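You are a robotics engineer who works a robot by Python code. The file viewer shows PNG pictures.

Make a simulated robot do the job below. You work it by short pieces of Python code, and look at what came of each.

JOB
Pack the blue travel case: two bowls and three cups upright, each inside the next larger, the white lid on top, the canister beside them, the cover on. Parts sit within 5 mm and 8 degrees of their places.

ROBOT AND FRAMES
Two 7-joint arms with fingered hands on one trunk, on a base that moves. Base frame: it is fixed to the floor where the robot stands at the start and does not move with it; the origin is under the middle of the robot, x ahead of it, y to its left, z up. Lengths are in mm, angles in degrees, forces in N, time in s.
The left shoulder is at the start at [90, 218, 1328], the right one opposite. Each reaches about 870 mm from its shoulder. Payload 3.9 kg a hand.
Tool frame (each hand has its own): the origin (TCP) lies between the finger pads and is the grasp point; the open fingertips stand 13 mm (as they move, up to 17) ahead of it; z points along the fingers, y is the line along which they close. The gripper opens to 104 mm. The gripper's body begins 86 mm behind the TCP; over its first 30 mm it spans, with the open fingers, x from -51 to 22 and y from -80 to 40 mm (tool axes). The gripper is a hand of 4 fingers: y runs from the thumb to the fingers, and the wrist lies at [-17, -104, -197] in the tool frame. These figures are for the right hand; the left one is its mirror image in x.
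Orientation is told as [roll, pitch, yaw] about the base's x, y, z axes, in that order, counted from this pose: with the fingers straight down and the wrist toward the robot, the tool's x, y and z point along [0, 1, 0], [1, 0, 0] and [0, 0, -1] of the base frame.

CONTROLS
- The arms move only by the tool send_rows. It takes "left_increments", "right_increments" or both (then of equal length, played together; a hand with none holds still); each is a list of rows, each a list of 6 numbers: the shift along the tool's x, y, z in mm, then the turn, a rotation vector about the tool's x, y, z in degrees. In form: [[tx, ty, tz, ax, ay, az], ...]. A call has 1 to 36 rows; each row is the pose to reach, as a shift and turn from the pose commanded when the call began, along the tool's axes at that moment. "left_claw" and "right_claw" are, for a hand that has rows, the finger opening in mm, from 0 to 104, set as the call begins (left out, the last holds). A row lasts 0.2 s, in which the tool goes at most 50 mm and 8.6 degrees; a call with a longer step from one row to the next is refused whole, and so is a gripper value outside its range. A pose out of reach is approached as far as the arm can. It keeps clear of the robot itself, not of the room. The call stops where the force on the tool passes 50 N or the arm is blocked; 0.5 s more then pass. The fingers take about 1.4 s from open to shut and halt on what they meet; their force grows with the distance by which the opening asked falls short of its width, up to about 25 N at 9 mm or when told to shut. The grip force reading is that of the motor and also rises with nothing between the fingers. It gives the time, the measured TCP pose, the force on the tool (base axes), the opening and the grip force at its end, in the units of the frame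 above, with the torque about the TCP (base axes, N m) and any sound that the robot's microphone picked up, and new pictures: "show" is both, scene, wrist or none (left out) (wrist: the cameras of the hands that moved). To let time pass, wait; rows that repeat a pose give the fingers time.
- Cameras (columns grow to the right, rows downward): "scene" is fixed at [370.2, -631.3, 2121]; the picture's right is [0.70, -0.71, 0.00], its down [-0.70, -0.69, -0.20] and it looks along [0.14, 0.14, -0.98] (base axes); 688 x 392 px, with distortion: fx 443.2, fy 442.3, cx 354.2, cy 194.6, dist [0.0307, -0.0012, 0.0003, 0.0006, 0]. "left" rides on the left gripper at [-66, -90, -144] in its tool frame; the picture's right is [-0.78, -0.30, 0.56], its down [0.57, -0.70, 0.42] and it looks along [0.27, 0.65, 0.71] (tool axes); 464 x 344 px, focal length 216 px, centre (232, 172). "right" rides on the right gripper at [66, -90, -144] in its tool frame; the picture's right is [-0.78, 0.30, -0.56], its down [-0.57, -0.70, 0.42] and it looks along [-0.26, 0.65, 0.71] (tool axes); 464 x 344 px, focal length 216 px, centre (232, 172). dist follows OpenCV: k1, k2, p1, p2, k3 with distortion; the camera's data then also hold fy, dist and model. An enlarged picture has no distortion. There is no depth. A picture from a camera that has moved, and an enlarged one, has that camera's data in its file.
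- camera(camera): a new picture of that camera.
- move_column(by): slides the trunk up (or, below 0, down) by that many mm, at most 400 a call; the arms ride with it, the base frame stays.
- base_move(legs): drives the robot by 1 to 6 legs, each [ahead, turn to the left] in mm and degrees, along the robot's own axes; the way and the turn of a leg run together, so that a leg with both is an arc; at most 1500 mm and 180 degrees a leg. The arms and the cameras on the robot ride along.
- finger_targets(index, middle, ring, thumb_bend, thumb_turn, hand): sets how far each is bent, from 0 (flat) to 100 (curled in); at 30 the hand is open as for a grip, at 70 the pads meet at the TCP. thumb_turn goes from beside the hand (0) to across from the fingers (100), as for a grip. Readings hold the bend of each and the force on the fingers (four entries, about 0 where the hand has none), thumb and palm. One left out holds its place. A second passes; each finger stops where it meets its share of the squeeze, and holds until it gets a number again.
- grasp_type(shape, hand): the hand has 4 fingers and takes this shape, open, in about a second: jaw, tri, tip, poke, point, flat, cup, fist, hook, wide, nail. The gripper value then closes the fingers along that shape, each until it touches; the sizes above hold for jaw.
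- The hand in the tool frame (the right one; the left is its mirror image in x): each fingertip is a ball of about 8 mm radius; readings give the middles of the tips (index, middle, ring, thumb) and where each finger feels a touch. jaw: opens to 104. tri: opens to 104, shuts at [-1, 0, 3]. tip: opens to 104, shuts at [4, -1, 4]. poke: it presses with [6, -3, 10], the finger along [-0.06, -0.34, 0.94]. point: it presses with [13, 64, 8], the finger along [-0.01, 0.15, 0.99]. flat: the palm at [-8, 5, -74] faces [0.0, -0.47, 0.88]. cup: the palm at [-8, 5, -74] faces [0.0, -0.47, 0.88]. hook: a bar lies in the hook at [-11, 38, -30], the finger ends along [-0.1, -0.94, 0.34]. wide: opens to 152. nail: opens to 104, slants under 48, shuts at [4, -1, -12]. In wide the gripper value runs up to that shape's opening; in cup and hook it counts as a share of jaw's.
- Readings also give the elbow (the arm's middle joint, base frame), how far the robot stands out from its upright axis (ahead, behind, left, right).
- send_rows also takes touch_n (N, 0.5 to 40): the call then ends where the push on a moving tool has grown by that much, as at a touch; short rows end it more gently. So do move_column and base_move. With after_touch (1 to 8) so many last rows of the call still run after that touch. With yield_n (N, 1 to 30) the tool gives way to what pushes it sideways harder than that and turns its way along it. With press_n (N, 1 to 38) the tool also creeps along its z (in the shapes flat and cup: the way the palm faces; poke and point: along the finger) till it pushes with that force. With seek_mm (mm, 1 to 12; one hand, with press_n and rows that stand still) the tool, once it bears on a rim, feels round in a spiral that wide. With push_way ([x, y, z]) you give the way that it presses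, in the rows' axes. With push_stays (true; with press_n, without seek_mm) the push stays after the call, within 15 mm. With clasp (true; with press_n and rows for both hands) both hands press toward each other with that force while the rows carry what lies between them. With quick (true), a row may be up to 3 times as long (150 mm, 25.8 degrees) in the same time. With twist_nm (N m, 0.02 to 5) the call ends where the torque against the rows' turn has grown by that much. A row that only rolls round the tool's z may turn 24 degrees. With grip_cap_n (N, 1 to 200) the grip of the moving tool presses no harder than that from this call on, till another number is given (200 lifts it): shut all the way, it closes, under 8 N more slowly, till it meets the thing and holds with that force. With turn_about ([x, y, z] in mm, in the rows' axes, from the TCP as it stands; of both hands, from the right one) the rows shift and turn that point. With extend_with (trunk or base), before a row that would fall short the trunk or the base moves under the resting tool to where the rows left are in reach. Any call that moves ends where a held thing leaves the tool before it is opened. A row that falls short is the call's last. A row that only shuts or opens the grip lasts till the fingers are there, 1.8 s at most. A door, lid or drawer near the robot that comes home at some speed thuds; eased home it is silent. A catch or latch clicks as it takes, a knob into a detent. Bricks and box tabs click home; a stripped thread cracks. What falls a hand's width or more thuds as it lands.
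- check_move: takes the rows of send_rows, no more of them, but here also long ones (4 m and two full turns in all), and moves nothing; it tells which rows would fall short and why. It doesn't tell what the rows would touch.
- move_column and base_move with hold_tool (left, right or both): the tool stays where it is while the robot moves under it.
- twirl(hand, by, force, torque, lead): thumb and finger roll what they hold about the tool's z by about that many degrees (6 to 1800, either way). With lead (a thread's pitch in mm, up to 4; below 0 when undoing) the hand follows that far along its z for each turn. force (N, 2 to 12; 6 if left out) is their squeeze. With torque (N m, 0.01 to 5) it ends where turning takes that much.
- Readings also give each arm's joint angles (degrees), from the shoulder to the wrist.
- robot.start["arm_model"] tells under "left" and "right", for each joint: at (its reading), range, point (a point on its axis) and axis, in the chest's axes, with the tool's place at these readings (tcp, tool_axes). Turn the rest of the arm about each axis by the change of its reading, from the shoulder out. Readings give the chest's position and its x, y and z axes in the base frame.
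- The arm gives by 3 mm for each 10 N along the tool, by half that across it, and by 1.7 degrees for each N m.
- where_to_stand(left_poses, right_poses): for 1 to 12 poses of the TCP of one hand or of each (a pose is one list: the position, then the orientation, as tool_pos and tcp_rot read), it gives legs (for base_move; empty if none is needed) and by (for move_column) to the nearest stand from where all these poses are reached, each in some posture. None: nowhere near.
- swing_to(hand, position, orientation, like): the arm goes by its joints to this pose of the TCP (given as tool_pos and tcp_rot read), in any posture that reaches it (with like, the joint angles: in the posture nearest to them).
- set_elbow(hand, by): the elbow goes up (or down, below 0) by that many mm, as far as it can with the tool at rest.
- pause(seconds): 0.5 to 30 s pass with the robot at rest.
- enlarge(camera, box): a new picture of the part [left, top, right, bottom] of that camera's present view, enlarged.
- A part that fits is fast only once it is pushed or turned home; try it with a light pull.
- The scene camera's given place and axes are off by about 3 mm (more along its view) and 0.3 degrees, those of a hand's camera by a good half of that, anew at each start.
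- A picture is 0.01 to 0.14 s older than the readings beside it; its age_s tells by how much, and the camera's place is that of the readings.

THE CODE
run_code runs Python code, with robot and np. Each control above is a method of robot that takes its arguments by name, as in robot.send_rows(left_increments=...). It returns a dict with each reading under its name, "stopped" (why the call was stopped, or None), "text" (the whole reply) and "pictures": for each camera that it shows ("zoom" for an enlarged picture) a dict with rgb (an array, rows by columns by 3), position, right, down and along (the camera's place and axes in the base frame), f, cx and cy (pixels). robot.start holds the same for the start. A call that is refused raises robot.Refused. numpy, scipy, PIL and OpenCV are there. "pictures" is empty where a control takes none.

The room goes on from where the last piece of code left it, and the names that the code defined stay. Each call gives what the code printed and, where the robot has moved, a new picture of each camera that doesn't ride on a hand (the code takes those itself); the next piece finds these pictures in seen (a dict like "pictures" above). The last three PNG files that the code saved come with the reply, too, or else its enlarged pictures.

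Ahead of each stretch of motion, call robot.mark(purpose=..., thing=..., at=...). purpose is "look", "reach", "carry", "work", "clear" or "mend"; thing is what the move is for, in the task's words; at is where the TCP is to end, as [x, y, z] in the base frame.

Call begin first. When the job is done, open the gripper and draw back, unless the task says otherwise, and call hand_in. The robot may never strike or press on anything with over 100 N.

Request:
begin()

```text
The code runs in /workdir/runs/start0.
time: 0.0
left_tool_pos: [616.4, 28.6, 1006.0]
left_tcp_rot: [0.1, 0.1, 0.0]
left_wrist_force: [0.4, -0.9, 0.5]
left_ft_torque: [0.0, 0.01, 0.0]
left_width: 103.5
left_finger_force: 0.0
left_shape: jaw
left_bend: [30.0, 30.0, 30.0, 30.0, 98.0]
left_finger forces: [0.0, 0.0, 0.0, 0.1, 0.0, 0.0]
left_fingertips: [[-12.6, 58.6, 3.9], [10.5, 59.9, 3.7], [34.7, 60.2, 0.3], [0.5, -60.0, 0.4]]
left_joint angles: [77.1, 44.0, -80.0, 87.0, -128.0, 62.1, -109.5]
left_elbow: [354.1, 336.4, 1308.9]
right_tool_pos: [400.9, -306.6, 1008.9]
right_tcp_rot: [-0.1, 0.0, 0.1]
right_wrist_force: [0.4, -0.2, 0.0]
right_ft_torque: [0.0, -0.02, 0.0]
right_width: 103.4
right_finger_force: 0.0
right_shape: jaw
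right_bend: [30.0, 30.0, 30.0, 30.0, 98.0]
right_finger forces: [0.0, 0.0, 0.0, 0.1, 0.0, 0.1]
right_fingertips: [[11.7, 58.9, 3.3], [-11.4, 59.7, 3.8], [-35.2, 58.7, 0.1], [0.3, -60.1, 0.8]]
right_joint angles: [-42.7, 92.2, 4.3, 143.7, 23.3, -44.8, 71.7]
right_elbow: [25.3, -508.0, 1329.1]
trunk travel left (down, up): [-765.0, 175.0]
robot x, y, heading: [3.5, 0.4, -0.1]
stands out: [692.0, 235.0, 406.0, 579.0]
chest position: [-0.5, 0.5, 1311.4]
chest axes: [[1.0, 0.0, -0.0002], [0.0, 1.0, 0.0001], [0.0002, -0.0001, 1.0]]
at 0 s; pictures: scene
```

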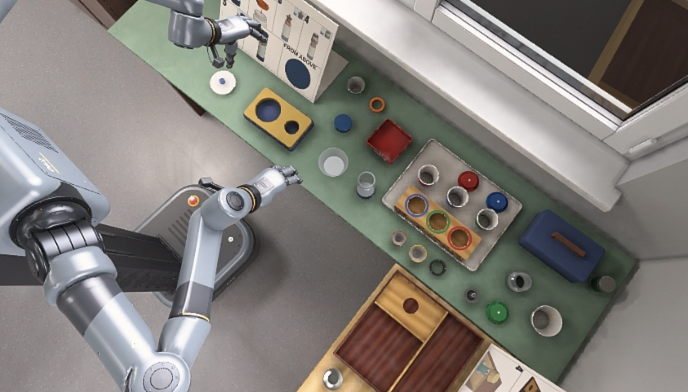

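```python
print(robot.start.keys())
print(robot.start['text'])
p=robot.start['pictures']['scene']
print({k:v for k,v in p.items() if k!='rgb'})
print(robot.start['arm_model'])
r=robot.enlarge(camera='scene', box=[190,0,360,130])
r=robot.enlarge(camera='scene', box=[290,60,460,210])
r=robot.enlarge(camera='scene', box=[460,190,650,360])
```

```text
dict_keys(['stopped', 'text', 'time', 'left_tool_pos', 'left_tcp_rot', 'left_wrist_force', 'left_ft_torque', 'left_width', 'left_finger_force', 'left_shape', 'left_bend', 'left_finger forces', 'left_fingertips', 'left_joint angles', 'left_elbow', 'right_tool_pos', 'right_tcp_rot', 'right_wrist_force', 'right_ft_torque', 'right_width', 'right_finger_force', 'right_shape', 'right_bend', 'right_finger forces', 'right_fingertips', 'right_joint angles', 'right_elbow', 'trunk travel left (down, up)', 'robot x, y, heading', 'stands out', 'chest position', 'chest axes', 'pictures', 'arm_model'])
time: 0.0
left_tool_pos: [616.4, 28.6, 1006.0]
left_tcp_rot: [0.1, 0.1, 0.0]
left_wrist_force: [0.4, -0.9, 0.5]
left_ft_torque: [0.0, 0.01, 0.0]
left_width: 103.5
left_finger_force: 0.0
left_shape: jaw
left_bend: [30.0, 30.0, 30.0, 30.0, 98.0]
left_finger forces: [0.0, 0.0, 0.0, 0.1, 0.0, 0.0]
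left_fingertips: [[-12.6, 58.6, 3.9], [10.5, 59.9, 3.7], [34.7, 60.2, 0.3], [0.5, -60.0, 0.4]]
left_joint angles: [77.1, 44.0, -80.0, 87.0, -128.0, 62.1, -109.5]
left_elbow: [354.1, 336.4, 1308.9]
right_tool_pos: [400.9, -306.6, 1008.9]
right_tcp_rot: [-0.1, 0.0, 0.1]
right_wrist_force: [0.4, -0.2, 0.0]
right_ft_torque: [0.0, -0.02, 0.0]
right_width: 103.4
right_finger_force: 0.0
right_shape: jaw
right_bend: [30.0, 30.0, 30.0, 30.0, 98.0]
right_finger forces: [0.0, 0.0, 0.0, 0.1, 0.0, 0.1]
right_fingertips: [[11.7, 58.9, 3.3], [-11.4, 59.7, 3.8], [-35.2, 58.7, 0.1], [0.3, -60.1, 0.8]]
right_joint angles: [-42.7, 92.2, 4.3, 143.7, 23.3, -44.8, 71.7]
right_elbow: [25.3, -508.0, 1329.1]
trunk travel left (down, up): [-765.0, 175.0]
robot x, y, heading: [3.5, 0.4, -0.1]
stands out: [692.0, 235.0, 406.0, 579.0]
chest position: [-0.5, 0.5, 1311.4]
chest axes: [[1.0, 0.0, -0.0002], [0.0, 1.0, 0.0001], [0.0002, -0.0001, 1.0]]
{'position': array([ 370.2, -631.3, 2121. ]), 'right': array([ 0.7035, -0.7107,  0.    ]), 'down': array([-0.6961, -0.6891, -0.2015]), 'along': array([ 0.1432,  0.1418, -0.9795]), 'f': 443.2, 'cx': 354.2, 'cy': 194.6, 'fy': 442.3, 'dist': array([ 0.0307, -0.0012,  0.0003,  0.0006,  0.    ]), 'model': 'radial', 'age_s': 0.019}
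{'left': {'at': [77.07, 44.04, -80.01, 86.98, -128.01, 62.13, -109.54], 'range': [[-66.0, 170.0], [-23.0, 147.0], [-147.0, 147.0], [2.0, 144.0], [-164.0, 164.0], [-115.0, 115.0], [-172.0, 172.0]], 'point': [[69.8, 153.7, 0.1], [89.8, 218.5, 15.3], [165.2, 261.0, 10.3], [355.3, 334.7, -7.0], [436.9, 259.8, -29.7], [510.5, 46.1, -109.9], [543.6, 46.1, -153.9]], 'axis': [[0.0, -0.9554, -0.2954], [0.2235, -0.2879, 0.9312], [-0.8696, -0.4905, 0.0571], [-0.1437, 0.1408, -0.9795], [-0.5176, 0.833, 0.1957], [0.7531, 0.3349, 0.5663], [-0.601, 0.0, 0.7993]], 'slides': [False, False, False, False, False, False, False], 'tcp': [614.8, 29.3, -306.6], 'tool_axes': [[-0.0004, 1.0, -0.0002], [1.0, 0.0004, -0.001], [-0.001, -0.0002, -1.0]]}, 'right': {'at': [-42.71, 92.2, 4.25, 143.74, 23.31, -44.83, 71.67], 'range': [[-66.0, 170.0], [-23.0, 147.0], [-147.0, 147.0], [2.0, 144.0], [-164.0, 164.0], [-115.0, 115.0], [-172.0, 172.0]], 'point': [[69.8, -153.4, 0.1], [55.9, -221.3, 5.3], [40.6, -306.2, 14.3], [28.4, -510.4, 17.8], [109.9, -459.5, -41.8], [296.5, -323.7, -106.9], [329.6, -323.7, -150.8]], 'axis': [[0.0, -0.9553, 0.2956], [-0.7349, 0.2005, 0.6478], [-0.1755, -0.979, 0.1039], [0.5988, -0.0223, 0.8006], [0.6037, 0.6695, -0.4328], [0.7581, -0.3143, 0.5714], [0.6019, 0.0002, -0.7986]], 'slides': [False, False, False, False, False, False, False], 'tcp': [401.0, -306.9, -303.5], 'tool_axes': [[-0.0003, 1.0, 0.0], [1.0, 0.0003, 0.0001], [0.0001, 0.0, -1.0]]}}
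at 0 s; pictures: 002_zoom.png, 003_zoom.png, 004_zoom.png
```

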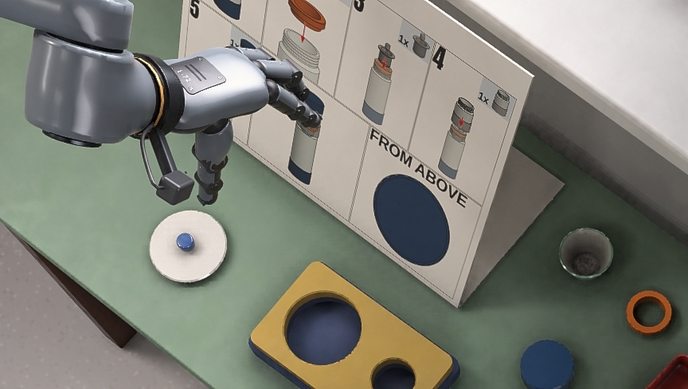

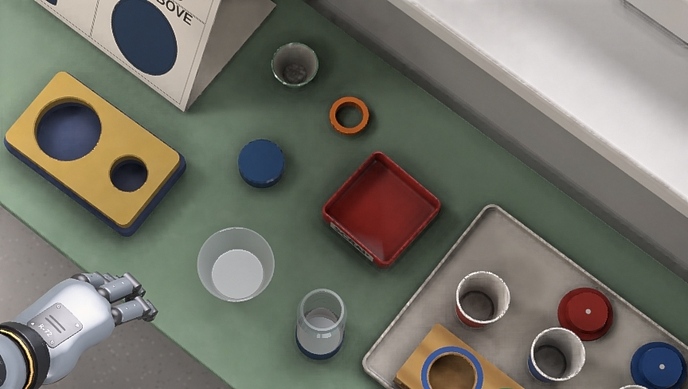

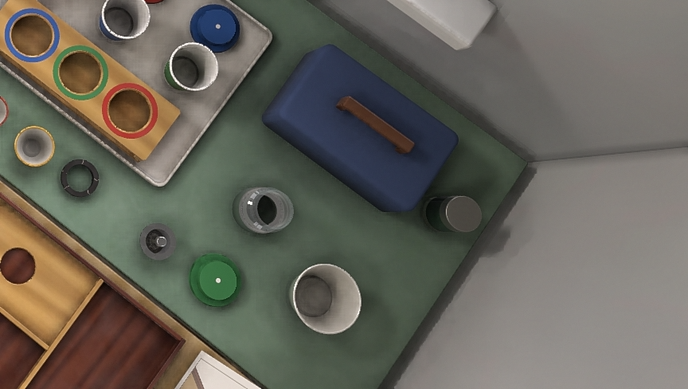

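```python
import cv2
from PIL import Image
def Z(box,name,cam='scene'):
    r=robot.enlarge(camera=cam, box=box)
    p=r['pictures']['zoom']
    if name: Image.fromarray(p['rgb']).save(name)
    return p
p=Z([370,130,530,280],'a.png')
print({k:v for k,v in p.items() if k!='rgb'}, p['rgb'].shape)
p=Z([380,215,500,315],'b.png')
p=Z([280,260,600,392],'c.png')
```

```text
{'position': array([ 370.2, -631.3, 2121. ]), 'right': array([ 0.7035, -0.7107,  0.    ]), 'down': array([-0.6961, -0.6891, -0.2015]), 'along': array([ 0.1432,  0.1418, -0.9795]), 'f': 1147.5, 'cx': 97.1, 'cy': 167.4, 'age_s': 0.019} (389, 688, 3)
at 0 s; pictures: a.png, b.png, c.png
```

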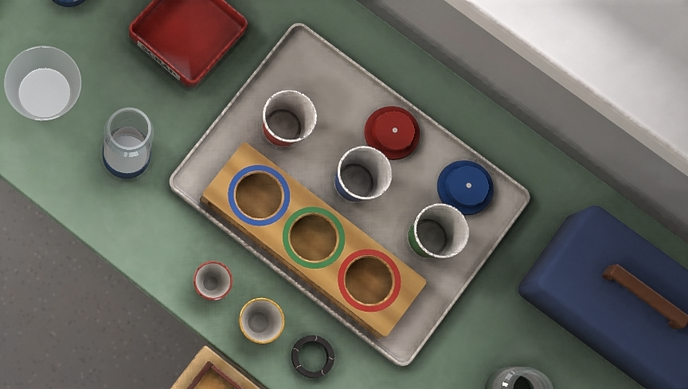

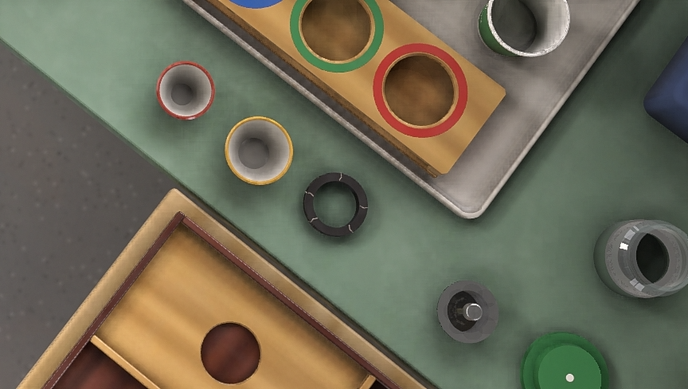

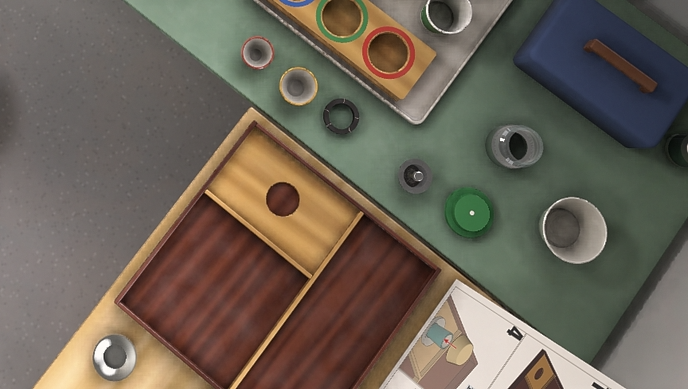

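```python
def Zc(cx,cy,w=100,name=None,cam='scene'):
    h=w*392/688
    return Z([int(cx-w/2),int(cy-h/2),int(cx+w/2),int(cy+h/2)],name,cam)
def mosaic(ps,name,ncol=2):
    ims=[p['rgb'] if isinstance(p,dict) else p for p in ps]
    h=max(i.shape[0] for i in ims); w=max(i.shape[1] for i in ims)
    n=(len(ims)+ncol-1)//ncol
    M=np.zeros((h*n,w*ncol,3),np.uint8)
    for k,i in enumerate(ims):
        M[(k//ncol)*h:(k//ncol)*h+i.shape[0],(k%ncol)*w:(k%ncol)*w+i.shape[1]]=i
    Image.fromarray(M).save(name)
zs={}
for n,(x,y) in dict(lid=(222,83),case=(278,120),gcup=(356,86),clear=(338,168),small=(410,246),bowl=(546,321),can=(596,284),cover=(562,246)).items():
    zs[n]=Zc(x,y,125 if n in('case','cover') else 100)
mosaic([zs[k] for k in ['lid','case','gcup','clear']],'a.png')
mosaic([zs[k] for k in ['small','bowl','can','cover']],'b.png')
for k,p in zs.items(): print(k,p['f'],p['cx'],p['cy'],p['rgb'].shape)
```

```text
lid 3016.0 1239.3 955.3 (389, 688, 3)
case 2425.2 762.5 605.2 (389, 688, 3)
gcup 3029.0 331.6 939.4 (389, 688, 3)
clear 3016.0 454.0 379.1 (389, 688, 3)
small 3016.0 -35.0 -152.4 (389, 688, 3)
bowl 3016.0 -948.3 -656.6 (389, 688, 3)
can 3020.3 -1283.9 -406.5 (389, 688, 3)
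cover 2428.0 -780.9 -83.5 (389, 688, 3)
at 0 s; pictures: a.png, b.png
```

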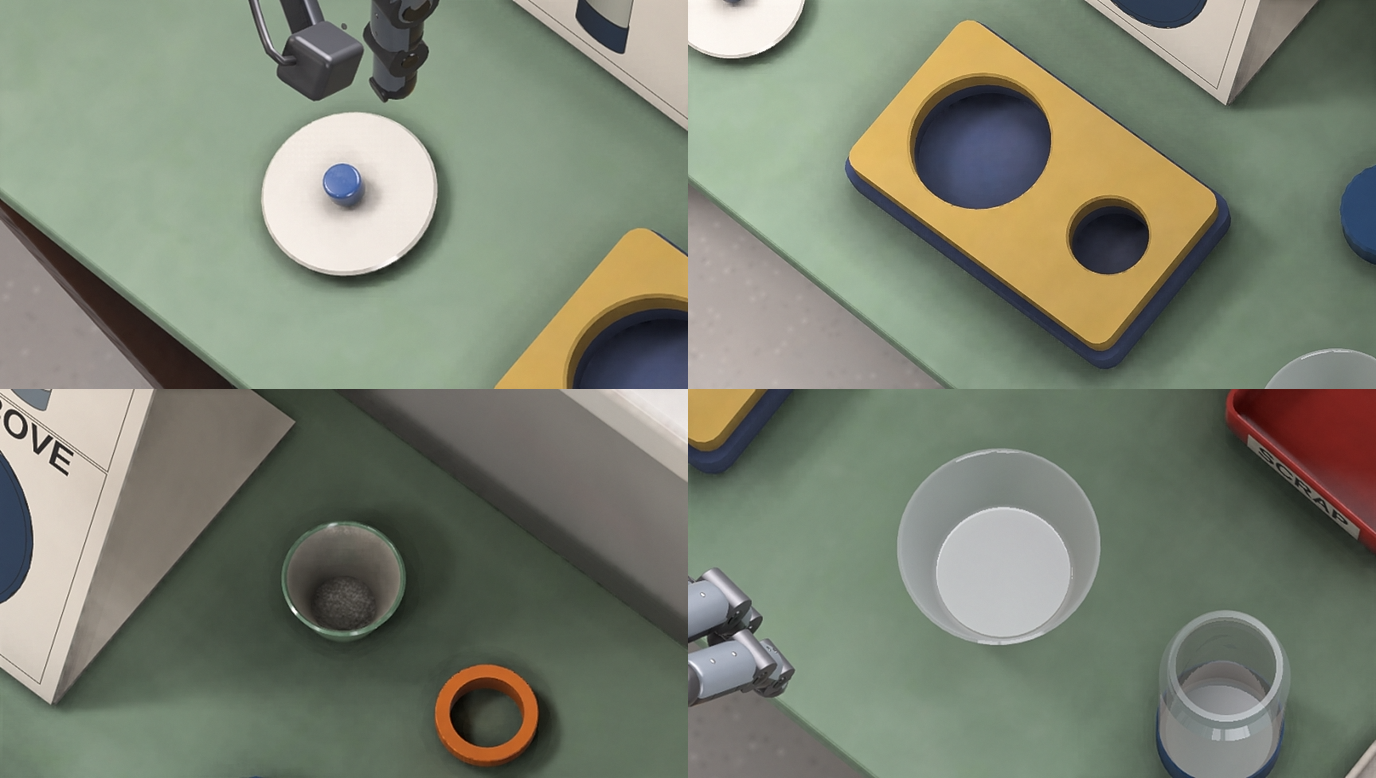

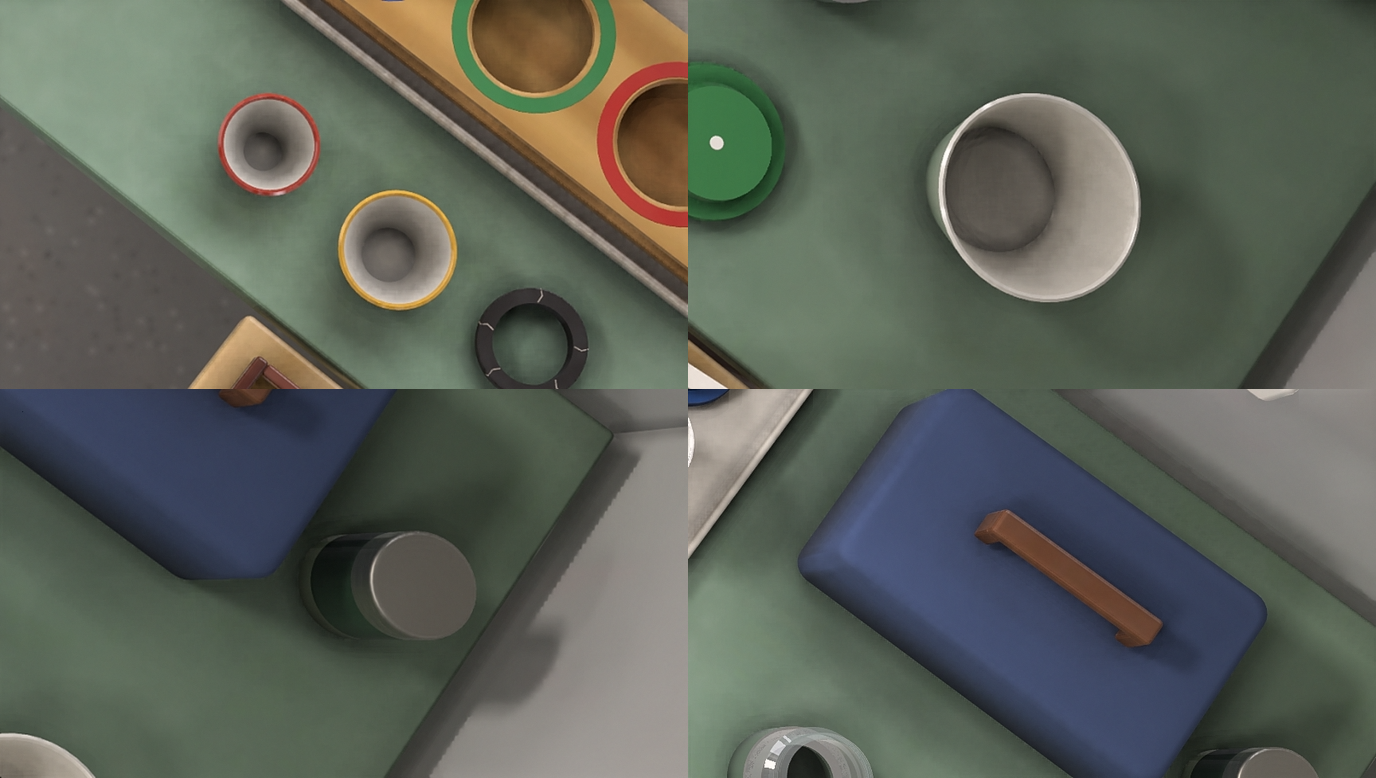

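```python
L0=robot.camera(camera='left')['pictures']['left']
R0=robot.camera(camera='right')['pictures']['right']
S0=robot.camera(camera='scene')['pictures']['scene']
for p in (L0,R0): print({k:v for k,v in p.items() if k!='rgb'})
Image.fromarray(L0['rgb']).resize((928,688),Image.LANCZOS).save('a.png')
Image.fromarray(R0['rgb']).resize((928,688),Image.LANCZOS).save('b.png')
Image.fromarray(S0['rgb']).resize((1376,784),Image.LANCZOS).save('c.png')
```

```text
{'position': array([ 525.1,  -37. , 1149.3]), 'right': array([-0.2969, -0.7768, -0.5553]), 'down': array([-0.7027,  0.5715, -0.4238]), 'along': array([ 0.6465,  0.2643, -0.7156]), 'f': 215.7, 'cx': 232.0, 'cy': 172.0, 'age_s': 0.044}
{'position': array([ 311.6, -240.8, 1151.7]), 'right': array([ 0.2963, -0.7761,  0.5567]), 'down': array([-0.7012, -0.5725, -0.425 ]), 'along': array([ 0.6485, -0.2644, -0.7138]), 'f': 215.7, 'cx': 232.0, 'cy': 172.0, 'age_s': 0.025}
at 0 s; pictures: a.png, b.png, c.png
```

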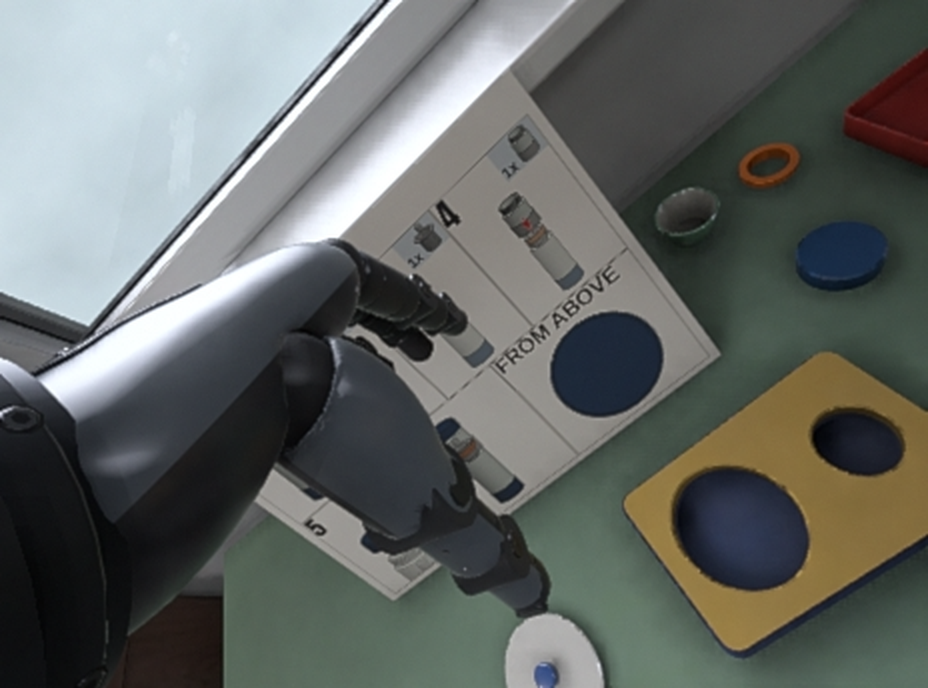

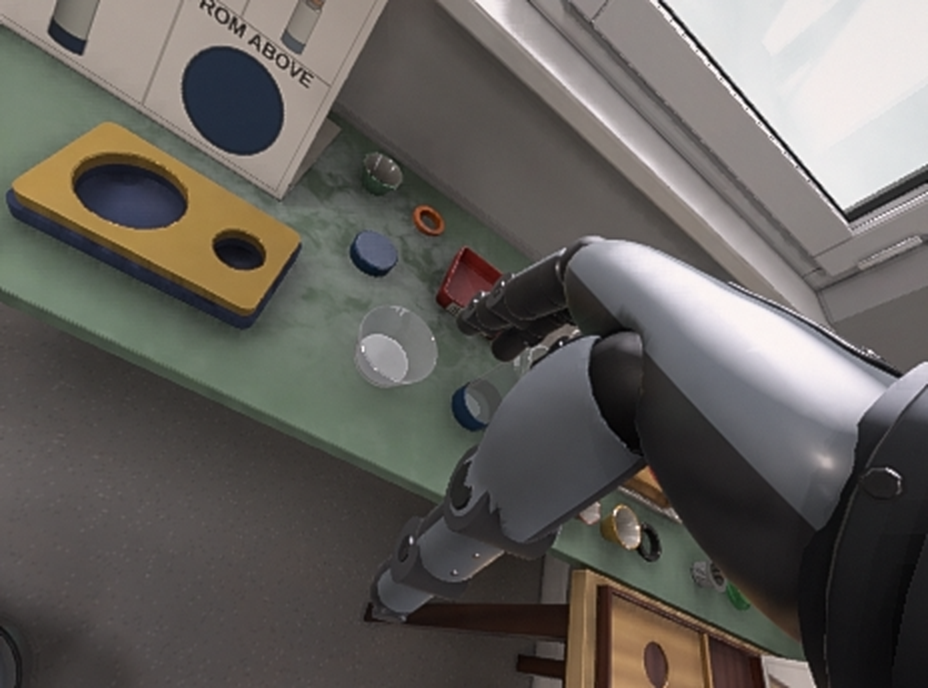

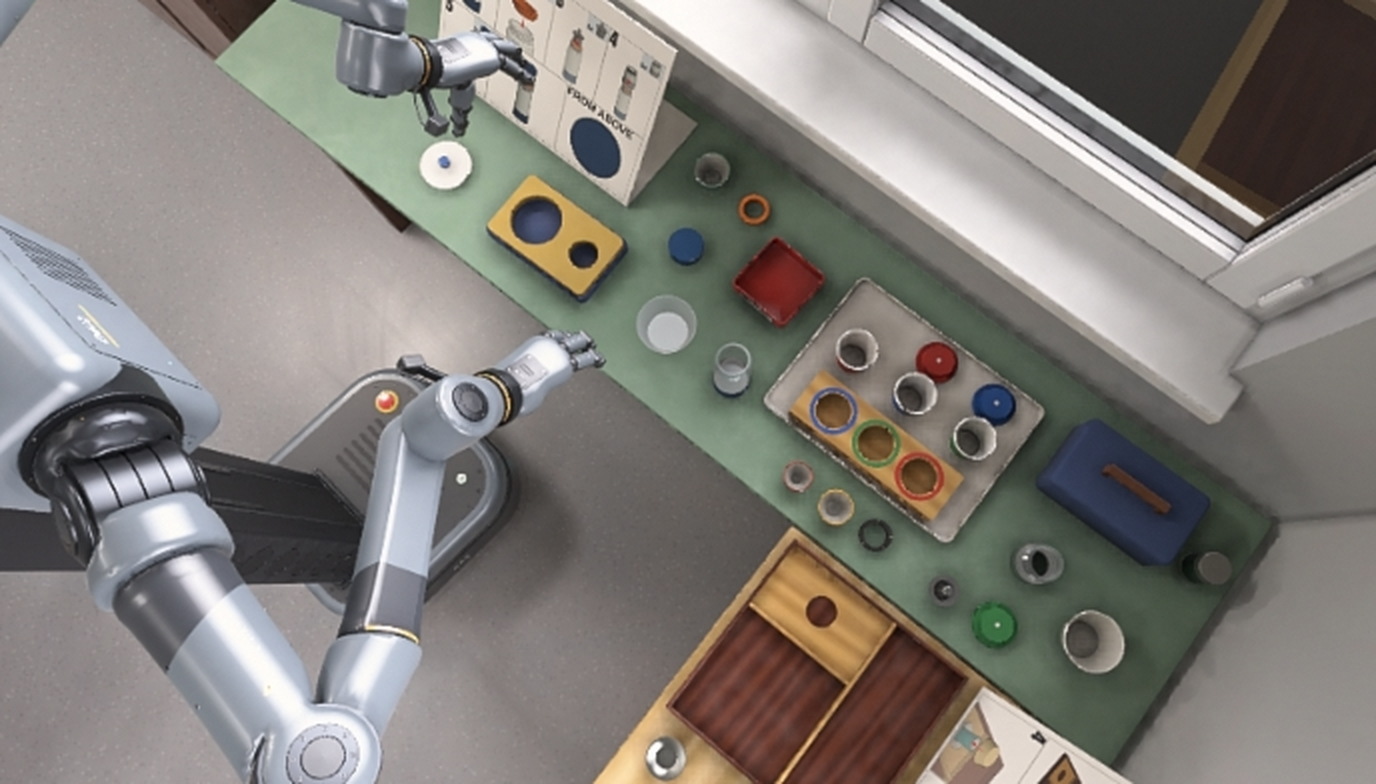

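```python
def ray(p,u,v):
    if 'dist' in p and p.get('dist') is not None:
        K=np.array([[p['f'],0,p['cx']],[0,p.get('fy',p['f']),p['cy']],[0,0,1.]])
        x,y=cv2.undistortPoints(np.array([[[u,v]]],float),K,np.array(p['dist'],float))[0,0]
    else:
        x=(u-p['cx'])/p['f']; y=(v-p['cy'])/p['f']
    d=x*np.array(p['right'])+y*np.array(p['down'])+np.array(p['along'])
    return np.array(p['position'],float), d/np.linalg.norm(d)
def onz(p,u,v,z):
    o,d=ray(p,u,v); return o+d*(z-o[2])/d[2]
def proj(p,X):
    X=np.atleast_2d(X)-np.array(p['position'])
    z=X@np.array(p['along']); x=X@np.array(p['right'])/z; y=X@np.array(p['down'])/z
    if 'dist' in p and p.get('dist') is not None:
        k1,k2,p1,p2,k3=p['dist']; r2=x*x+y*y; s=1+k1*r2+k2*r2*r2+k3*r2**3
        x,y=x*s+2*p1*x*y+p2*(r2+2*x*x), y*s+p1*(r2+2*y*y)+2*p2*x*y
    return np.c_[p['cx']+p['f']*x,p['cy']+p.get('fy',p['f'])*y]
def tri(*obs):
    A=np.zeros((3,3)); b=np.zeros(3); rs=[]
    for p,u,v in obs:
        o,d=ray(p,u,v); M=np.eye(3)-np.outer(d,d); A+=M; b+=M@o; rs.append((o,M))
    X=np.linalg.solve(A,b)
    return X.round(1),[round(float(np.linalg.norm(M@(X-o))),1) for o,M in rs]
zl_case=Z([300,160,464,340],None,'left')
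zr_case=Z([0,50,160,170],None,'right')
zr_glass=Z([160,135,240,205],None,'right')
zr_g=Z([165,65,235,145],None,'right')
zl_g=Z([315,60,450,155],None,'left')
zl_lid=Z([235,290,320,344],None,'left')
mosaic([zl_case,zr_case,zr_glass,zr_g],'a.png')
mosaic([zl_g,zl_lid],'b.png')
for p in (zl_case,zr_case,zr_glass,zr_g,zl_g,zl_lid): print(p['rgb'].shape,p['f'],p['cx'],p['cy'])
print(tri((S0,754/2,209/2),(L0,769/2,165/2),(R0,428/2,220/2)))
```

```text
(344, 464, 3) 412.3 20.6 22.9
(344, 464, 3) 618.4 665.1 349.7
(344, 464, 3) 1060.2 389.3 181.8
(344, 464, 3) 927.6 369.6 460.1
(344, 464, 3) 741.5 -285.3 393.7
(344, 464, 3) 1177.6 -16.4 -594.9
(array([ 844.6, -266.5,  738.6]), [3.4, 1.0, 3.1])
at 0 s; pictures: a.png, b.png
```

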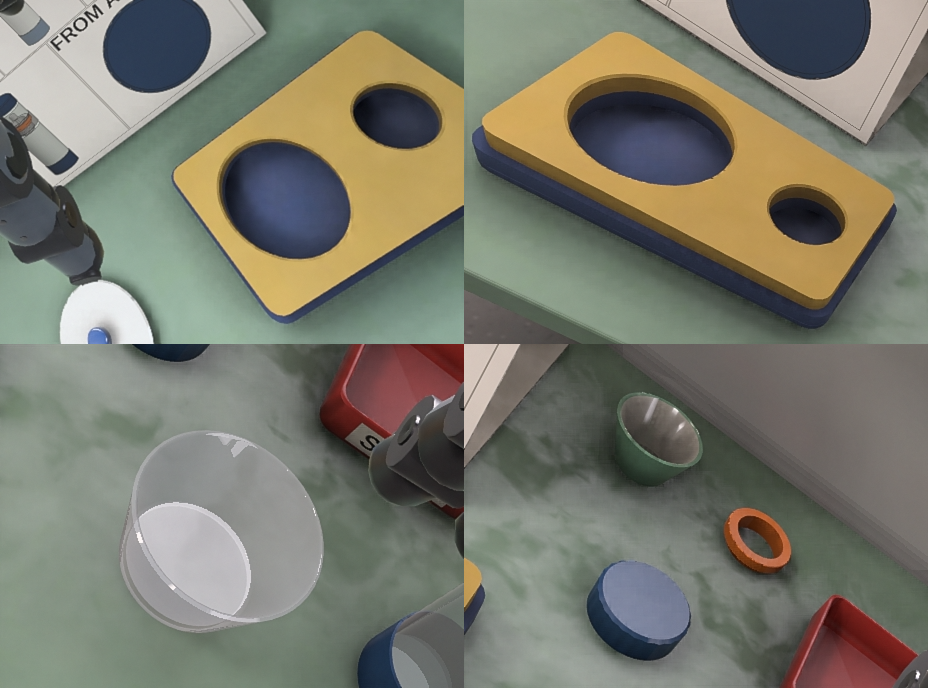

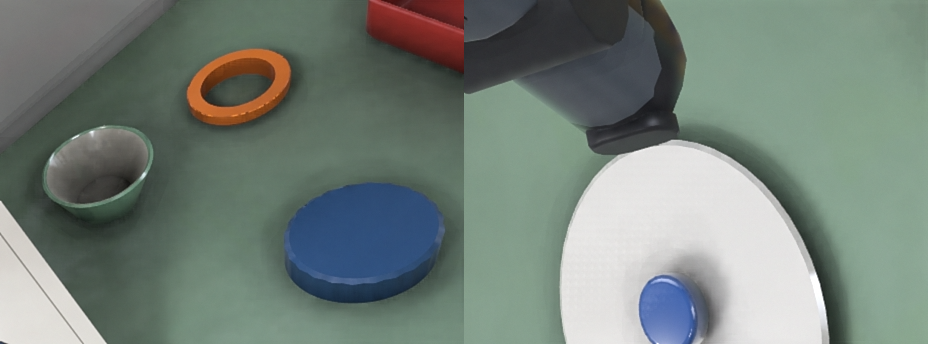

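```python
from scipy.optimize import least_squares
from scipy.ndimage import map_coordinates, gaussian_filter
def circ(c,n=120):
    t=np.linspace(0,2*np.pi,n,endpoint=False)
    return np.c_[c[0]+c[3]*np.cos(t),c[1]+c[3]*np.sin(t),np.full(n,c[2])]
def fitpts(obs,init,fix=None):
    # obs: list of (p,[(u,v),..]); fix: dict idx->val
    fix=fix or {}
    free=[i for i in range(4) if i not in fix]
    def full(x):
        c=np.array(init,float)
        c[free]=x
        for k,v in fix.items(): c[k]=v
        return c
    def res(x):
        c=full(x); out=[]
        for p,pts in obs:
            for u,v in pts:
                X=onz(p,u,v,c[2]); out.append(np.hypot(X[0]-c[0],X[1]-c[1])-c[3])
        return np.array(out)
    s=least_squares(res,np.array(init,float)[free],loss='soft_l1',f_scale=0.7)
    return full(s.x).round(1), round(float(np.sqrt(np.mean(s.fun**2))),2)
def edgepts(p,c,w=3,n=72,arc=None):
    P=proj(p,circ(c,n)); T=np.roll(P,-1,0)-np.roll(P,1,0); N=np.c_[T[:,1],-T[:,0]]; N/=np.linalg.norm(N,axis=1)[:,None]
    im=gaussian_filter(p['rgb'].astype(float),(0.8,0.8,0)); s=np.arange(-w,w+.01,.25); pts=[]
    H,W=im.shape[:2]
    for k in range(n):
        a=k*360/n
        if arc and not ((a-arc[0])%360<=(arc[1]-arc[0])%360): continue
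        q=P[k]+s[:,None]*N[k]
        if q.min()<2 or q[:,0].max()>W-3 or q[:,1].max()>H-3: continue
        v=np.stack([map_coordinates(im[...,ch],[q[:,1]-.5,q[:,0]-.5],order=1) for ch in range(3)],1)
        g=np.linalg.norm(np.gradient(v,axis=0),axis=1); j=g.argmax()
        if 0<j<len(s)-1 and g[j]>1.0: pts.append(tuple(q[j]))
    return pts
def refine(ps,c,w=3,fix=None,it=2):
    for i in range(it):
        obs=[(p,edgepts(p,c,w)) for p in ps]
        c,e=fitpts(obs,c,fix)
    return c,e
def draw(p,cs=(),pts=(),polys=(),sc=1):
    im=cv2.resize(p['rgb'],None,fx=sc,fy=sc,interpolation=cv2.INTER_CUBIC).copy()
    cols=[(255,0,0),(0,255,255),(255,0,255),(0,255,0),(255,255,0),(0,0,255)]
    for k,c in enumerate(cs):
        for q in proj(p,circ(c,60))*sc-.5:
            if np.all(np.abs(q)<5000): cv2.circle(im,(int(round(q[0])),int(round(q[1]))),1,cols[k%6],-1)
    for k,X in enumerate(pts):
        q=proj(p,X)[0]*sc-.5
        if np.all(np.abs(q)<5000): cv2.drawMarker(im,(int(round(q[0])),int(round(q[1]))),cols[k%6],cv2.MARKER_CROSS,10,1)
    for k,X in enumerate(polys):
        q=proj(p,X)*sc-.5
        cv2.polylines(im,[np.round(q).astype(np.int32)],True,cols[k%6],1)
    return im
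big,e=fitpts([(zs['case'],[(221,142),(364,140),(292,73),(292,209)]),(zr_case,[(102,112),(271,146),(164,74),(212,185)]),(zl_case,[(218,183),(352,212),(268,139),(300,259)])],[600,-100,760,40]);print('big',big,e)
big,e=refine([zs['case'],zr_case,zl_case],big,2.5);print(big,e)
sm,e=fitpts([(zs['case'],[(378,236),(462,234),(420,196),(420,275)]),(zr_case,[(303,206),(383,223),(335,184),(350,245)]),(zl_case,[(351,108),(442,123),(388,83),(405,150)])],[600,-200,760,25]);print('sm',sm,e)
sm,e=refine([zs['case'],zr_case,zl_case],sm,2.5);print(sm,e)
gl,e=fitpts([(zs['clear'],[(209,157),(413,154),(310,60),(312,256)]),(zr_glass,[(131,150),(324,200),(205,87),(250,278)])],[600,-330,790,45]);print('glass',gl,e)
gl,e=refine([zs['clear'],zr_glass],gl,2.5);print(gl,e)
glb,e=fitpts([(zs['clear'],[(248,182),(383,181),(315,118),(316,248)]),(zr_glass,[(140,170),(175,158),(250,232),(238,268)])],[600,-330,740,30]);print('glass bottom',glb,e)
gc,e=fitpts([(zs['gcup'],[(281,190),(406,190),(344,132),(344,250)]),(zr_g,[(153,68),(239,103),(176,48),(216,124)]),(zl_g,[(43,177),(154,155),(110,125),(88,209)])],[850,-200,770,27]);print('gcup',gc,e)
gc,e=refine([zs['gcup'],zr_g,zl_g],gc,2);print(gc,e)
lid,e=fitpts([(zs['lid'],[(262,200),(437,186),(355,112),(343,274)]),(zl_lid,[(96,290),(205,140),(364,335),(330,225),(120,185)])],[600,100,740,40]);print('lid',lid,e)
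print('knob',tri((zs['lid'],342,181),(zl_lid,204,311)))
mosaic([draw(zs['case'],[big,sm]),draw(zs['clear'],[gl,glb]),draw(zs['gcup'],[gc]),draw(zs['lid'],[lid])],'a.png')
mosaic([draw(zl_case,[big,sm]),draw(zr_case,[big,sm]),draw(zr_glass,[gl,glb]),draw(zr_g,[gc]),draw(zl_g,[gc]),draw(zl_lid,[lid])],'b.png',3)
```

```text
big [576.5 -32.  763.1  42.6] 2.84
[576.6 -31.7 761.7  42.1] 0.62
sm [ 589.4 -128.6  761.9   24.7] 2.85
[ 588.8 -128.2  762.6   24.3] 0.75
glass [ 598.4 -311.9  774.2   47.6] 2.59
[ 598.9 -311.2  774.8   47.4] 0.54
glass bottom [ 598.8 -311.3  727.2   33.1] 2.57
gcup [ 838.8 -174.7  763.2   30.4] 2.63
[ 839.1 -174.3  763.3   30. ] 0.53
lid [544.1 176.  697.7  46.8] 2.31
knob (array([545.6, 193.3, 677.5]), [0.3, 0.3])
at 0 s; pictures: a.png, b.png
```

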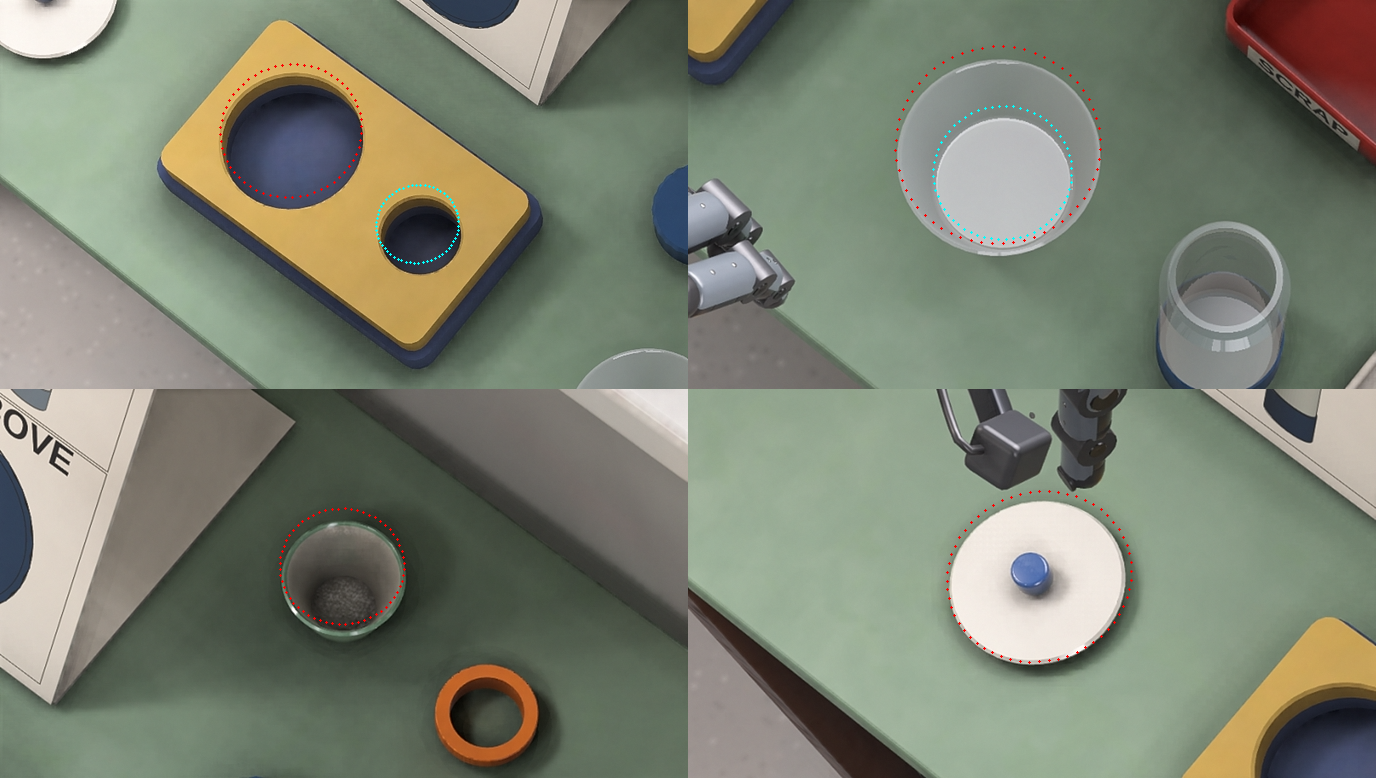

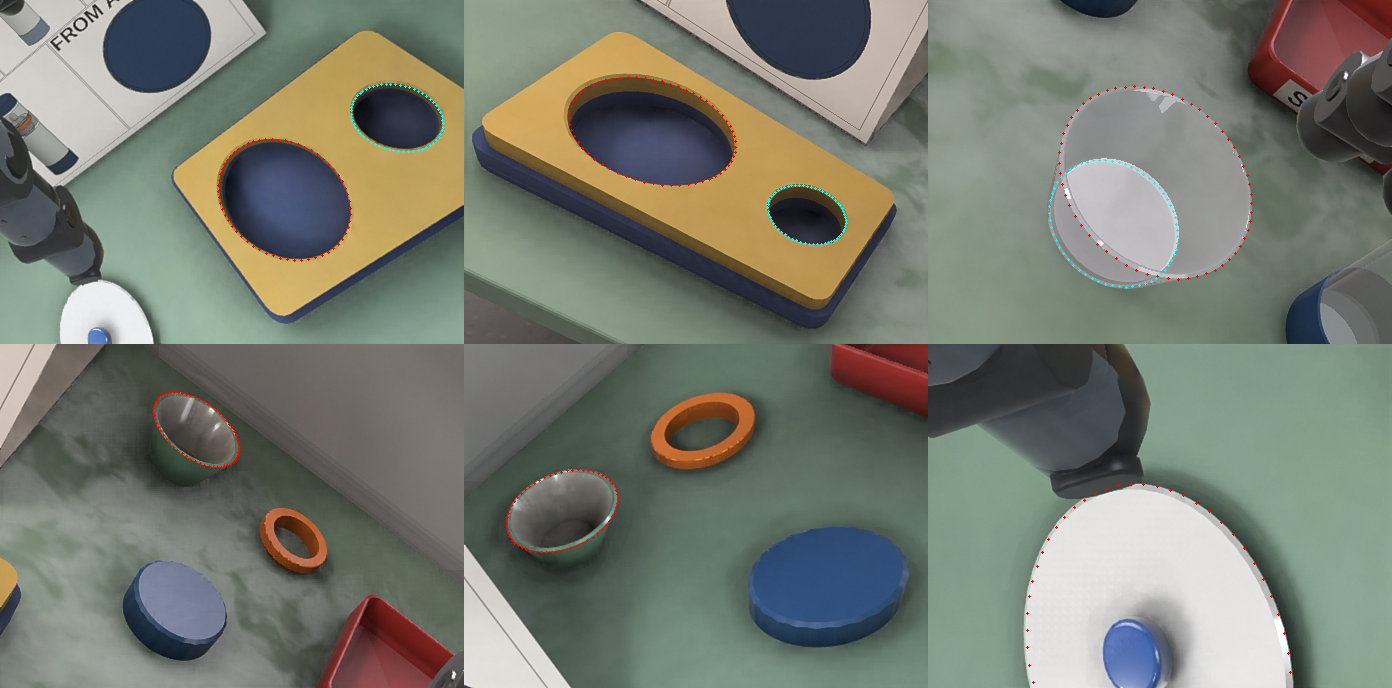

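```python
from scipy.spatial.transform import Rotation as Rot
def adj(p,dr,dt=(0,0,0)):
    q=dict(p); R=Rot.from_rotvec(np.radians(dr)).as_matrix()
    for k in ('right','down','along'): q[k]=R@np.array(p[k])
    q['position']=np.array(p['position'])+np.array(dt); return q
def adjc(p,x):  # x in camera axes: rot(3,deg), trans(3)
    B=np.c_[p['right'],p['down'],p['along']]
    return adj(p,B@x[:3],B@x[3:])
# collect edge points per view
def snap(p,c,pts,w=2.5):
    c2,e=fitpts([(p,pts)],c,{2:c[2]})
    c2,e=refine([p],c2,w,{2:c[2]})
    return edgepts(p,c2,w)
OBS=[] # (circle name, cam, picture, pts)
OBS+= [('big','S',zs['case'],snap(zs['case'],big,[(221,142),(364,140),(292,73),(292,209)])),
('big','R',zr_case,snap(zr_case,big,[(102,112),(271,146),(164,74),(212,185)],2)),
('big','L',zl_case,snap(zl_case,big,[(218,183),(352,212),(268,139),(300,259)],2)),
('sm','S',zs['case'],snap(zs['case'],sm,[(378,236),(462,234),(420,196),(420,275)])),
('sm','R',zr_case,snap(zr_case,sm,[(303,206),(383,223),(335,184),(350,245)],2)),
('sm','L',zl_case,snap(zl_case,sm,[(351,108),(442,123),(388,83),(405,150)],2)),
('gl','S',zs['clear'],snap(zs['clear'],gl,[(209,157),(413,154),(310,60),(312,256)])),
('gl','R',zr_glass,snap(zr_glass,gl,[(131,150),(324,200),(205,87),(250,278)])),
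('glb','S',zs['clear'],snap(zs['clear'],glb,[(248,182),(383,181),(315,118),(316,248)])),
('glb','R',zr_glass,[(140,170),(175,158),(250,232),(238,268)]),
('gc','S',zs['gcup'],snap(zs['gcup'],gc,[(281,190),(406,190),(344,132),(344,250)],2)),
('gc','R',zr_g,snap(zr_g,gc,[(153,68),(239,103),(176,48),(216,124)],1.5)),
('gc','L',zl_g,snap(zl_g,gc,[(43,177),(154,155),(110,125),(88,209)],1.5)),
('lid','S',zs['lid'],snap(zs['lid'],lid,[(262,200),(437,186),(355,112),(343,274)])),
('lid','L',zl_lid,[(96,290),(205,140),(364,335),(330,225),(120,185)])]
C=dict(big=big,sm=sm,gl=gl,glb=glb,gc=gc,lid=lid)
def onzv(p,uv,z):
    uv=np.array(uv,float)
    d=((uv[:,0]-p['cx'])/p['f'])[:,None]*p['right']+((uv[:,1]-p['cy'])/p['f'])[:,None]*p['down']+p['along']
    return p['position']+d*((z-p['position'][2])/d[:,2])[:,None]
def bundle(OBS,C):
    names=list(C); x0=np.r_[np.zeros(18),np.concatenate([C[n] for n in names])]
    ci={'S':0,'L':6,'R':12}
    def res(x):
        out=[x[0:3]/.2,x[3:6]/np.array([2,2,4]),x[6:9]/.12,x[9:12]/1.3,x[12:15]/.12,x[15:18]/1.3]
        for n,cam,p,pts in OBS:
            if len(pts)==0: continue
            c=x[18+4*names.index(n):][:4]; q=adjc(p,x[ci[cam]:ci[cam]+6])
            X=onzv(q,pts,c[2]); out.append((np.hypot(X[:,0]-c[0],X[:,1]-c[1])-c[3])/0.5*min(1,np.sqrt(6/len(pts))))
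        return np.concatenate(out)
    s=least_squares(res,x0,loss='soft_l1')
    return {k:s.x[i:i+6] for k,i in ci.items()},{n:s.x[18+4*i:][:4].round(1) for i,n in enumerate(names)}
CAL,C=bundle(OBS,C)
print({k:v.round(2) for k,v in CAL.items()}); print(C)
cS=lambda p: adjc(p,CAL['S']); cL=lambda p: adjc(p,CAL['L']); cR=lambda p: adjc(p,CAL['R'])
print('card corner',tri((cS(zs['case']),540,104),(cL(zl_case),266,32),(cR(zr_case),401,141)))
S=cS(S0)
for n,(u,v) in dict(tblFL=(216,63),tblBR=(1272,517),t2corner=(793,527),tblF=(600,370),tblR=(1120,760),back=(900,250),bowl=(1080,640),can=(1200,568),cover=(1110,495),red=(797,476),yel=(835,506),t2b=(596,783),t2c=(985,688)).items():
    print(n,onz(S,u/2,v/2,728).round())
```

```text
{'S': array([ 0.15, -0.07,  0.23, -0.06, -0.68, -1.1 ]), 'L': array([-0.07,  0.05,  0.03, -0.08,  0.03, -1.52]), 'R': array([-0.  ,  0.15, -0.17, -0.37,  0.05,  1.41])}
{'big': array([575.5, -32.6, 762.8,  42.3]), 'sm': array([ 588.3, -129.7,  763.2,   24. ]), 'gl': array([ 597.1, -311.7,  777.9,   46.9]), 'glb': array([ 597.1, -311.5,  733.2,   32.1]), 'gc': array([ 838.9, -175.1,  762.9,   29.9]), 'lid': array([540.7, 158.2, 737.5,  43.6])}
card corner (array([ 702.2, -109.6,  735.3]), [0.7, 0.6, 1.1])
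tblFL [392. 582. 728.]
tblBR [ 1040. -1184.   728.]
t2corner [ 512. -673.  728.]
tblF [ 476. -278.  728.]
tblR [  602. -1242.   728.]
back [ 967. -486.  728.]
bowl [  692. -1094.   728.]
can [  902. -1155.   728.]
cover [ 893. -989.  728.]
red [ 574. -623.  728.]
yel [ 581. -697.  728.]
t2b [  40. -721.  728.]
t2c [  540. -1039.   728.]
at 0 s; pictures: none, as the robot has not moved
```

```python
zb=Z([110,150,290,330],None)
zleg=Z([150,250,400,344],None,'right')
zt2=Z([280,250,600,392],None)
zrr=Z([265,230,395,335],None,'right')
mosaic([zb,zleg,zt2,zrr],'a.png')
for nm,poses in dict(can=[[895,-1150,790,0,0,-45]],can2=[[895,-1150,790,0,-30,-45]],bowl=[[685,-1080,780,0,0,-45]],cover=[[880,-980,860,0,0,0]],cover2=[[880,-980,860,0,-30,0]],red=[[574,-623,760,0,0,0]],gc=[[839,-175,760,0,0,0]]).items():
    try:
        r=robot.where_to_stand(right_poses=poses); print(nm,r['text'])
    except Exception as e: print(nm,e)
```

```text
can legs: [[0.0, -40.6], [691.5, 0.0], [0.0, 40.6]]
by: -200.0
can2 legs: [[0.0, -50.2], [585.8, 0.0], [0.0, 50.2]]
by: -300.0
bowl legs: [[0.0, -51.3], [480.2, 0.0], [0.0, 51.3]]
by: -200.0
cover legs: [[0.0, -50.2], [585.8, 0.0], [0.0, 50.2]]
by: -100.0
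cover2 legs: [[0.0, -45.0], [530.3, 0.0], [0.0, 45.0]]
by: -200.0
red legs: [[0.0, -45.0], [106.1, 0.0], [0.0, 45.0]]
by: -200.0
gc legs: [[225.0, 0.0]]
by: -200.0
at 0 s; pictures: scene, a.png
```

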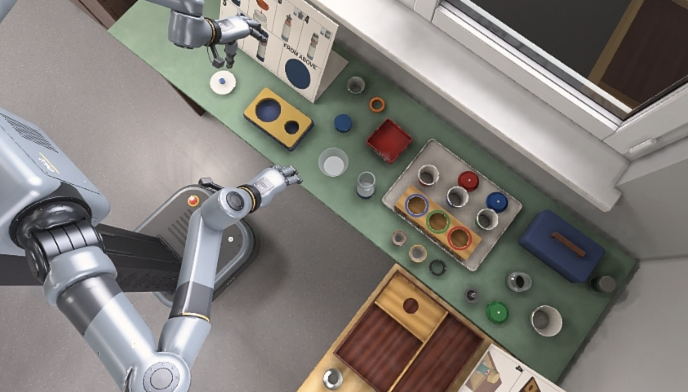

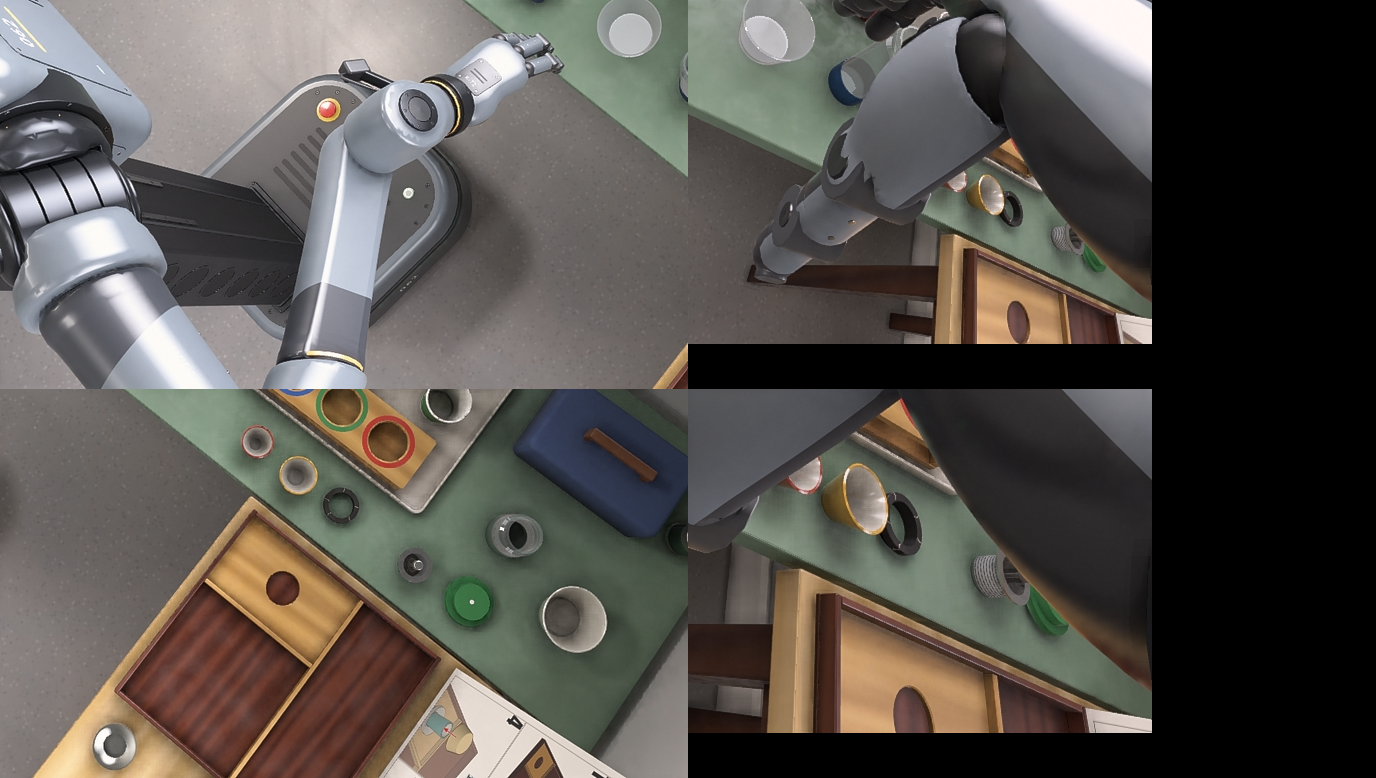

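```python
zsill=Z([330,100,464,200],None,'right')
zsill2=Z([160,0,330,125],None,'right')
zs_sill=Z([520,120,688,290],None)
zcard2=Z([430,320,590,392],None)
zlsill=Z([230,0,400,126],None,'left')
zssill=Z([280,0,430,85],None)
mosaic([zsill,zsill2,zs_sill,zcard2,zlsill,zssill],'a.png')
print('t2 corner',tri((cS(zt2),250,497-389+0),(cR(zrr),790-688+8,571-389)))
print('t2 corner',tri((cS(zt2),250,108),(cR(zrr),112,182)))
print('tray corner',tri((cS(zt2),254,121),(cR(zrr),151,206)))
print('card corner',tri((cS(zt2),456,281),(cR(zrr),399,318)))
print('leg foot',onz(cR(zleg),62,275,0), 'leg2',onz(cR(zleg),203,320,0))
b=cS(zb)
for n,(u,v) in dict(frontL=(335,72),frontR=(465,200),right=(375,320),left=(205,172),colFL=(255,182),colFR=(305,240),rearR=(265,330)).items():
    print(n,[onz(b,u,v,z).round() for z in (150,250,350)])
```

```text
t2 corner (array([ 510.2, -670.4,  726.4]), [0.9, 0.9])
t2 corner (array([ 510. , -670.3,  728.5]), [0.9, 0.9])
tray corner (array([ 498.3, -686.1,  753.6]), [0.9, 0.9])
card corner (array([  538.2, -1032.8,   739.7]), [2.9, 2.9])
leg foot [ 463.35402336 -711.6839973     0.        ] leg2 [  518.12359085 -1192.25072438     0.        ]
frontL [array([195., 210., 150.]), array([204., 168., 250.]), array([213., 125., 350.])]
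frontR [array([ 203., -185.,  150.]), array([ 212., -207.,  250.]), array([ 220., -230.,  350.])]
right [array([ -87., -232.,  150.]), array([ -64., -252.,  250.]), array([ -41., -272.,  350.])]
left [array([-135.,  242.,  150.]), array([-109.,  198.,  250.]), array([-84., 154., 350.])]
colFL [array([-76., 153., 150.]), array([-53., 113., 250.]), array([-30.,  73., 350.])]
colFR [array([-81., -11., 150.]), array([-58., -43., 250.]), array([-35., -74., 350.])]
rearR [array([-255.,  -89.,  150.]), array([-223., -117.,  250.]), array([-192., -144.,  350.])]
at 0 s; pictures: a.png
```

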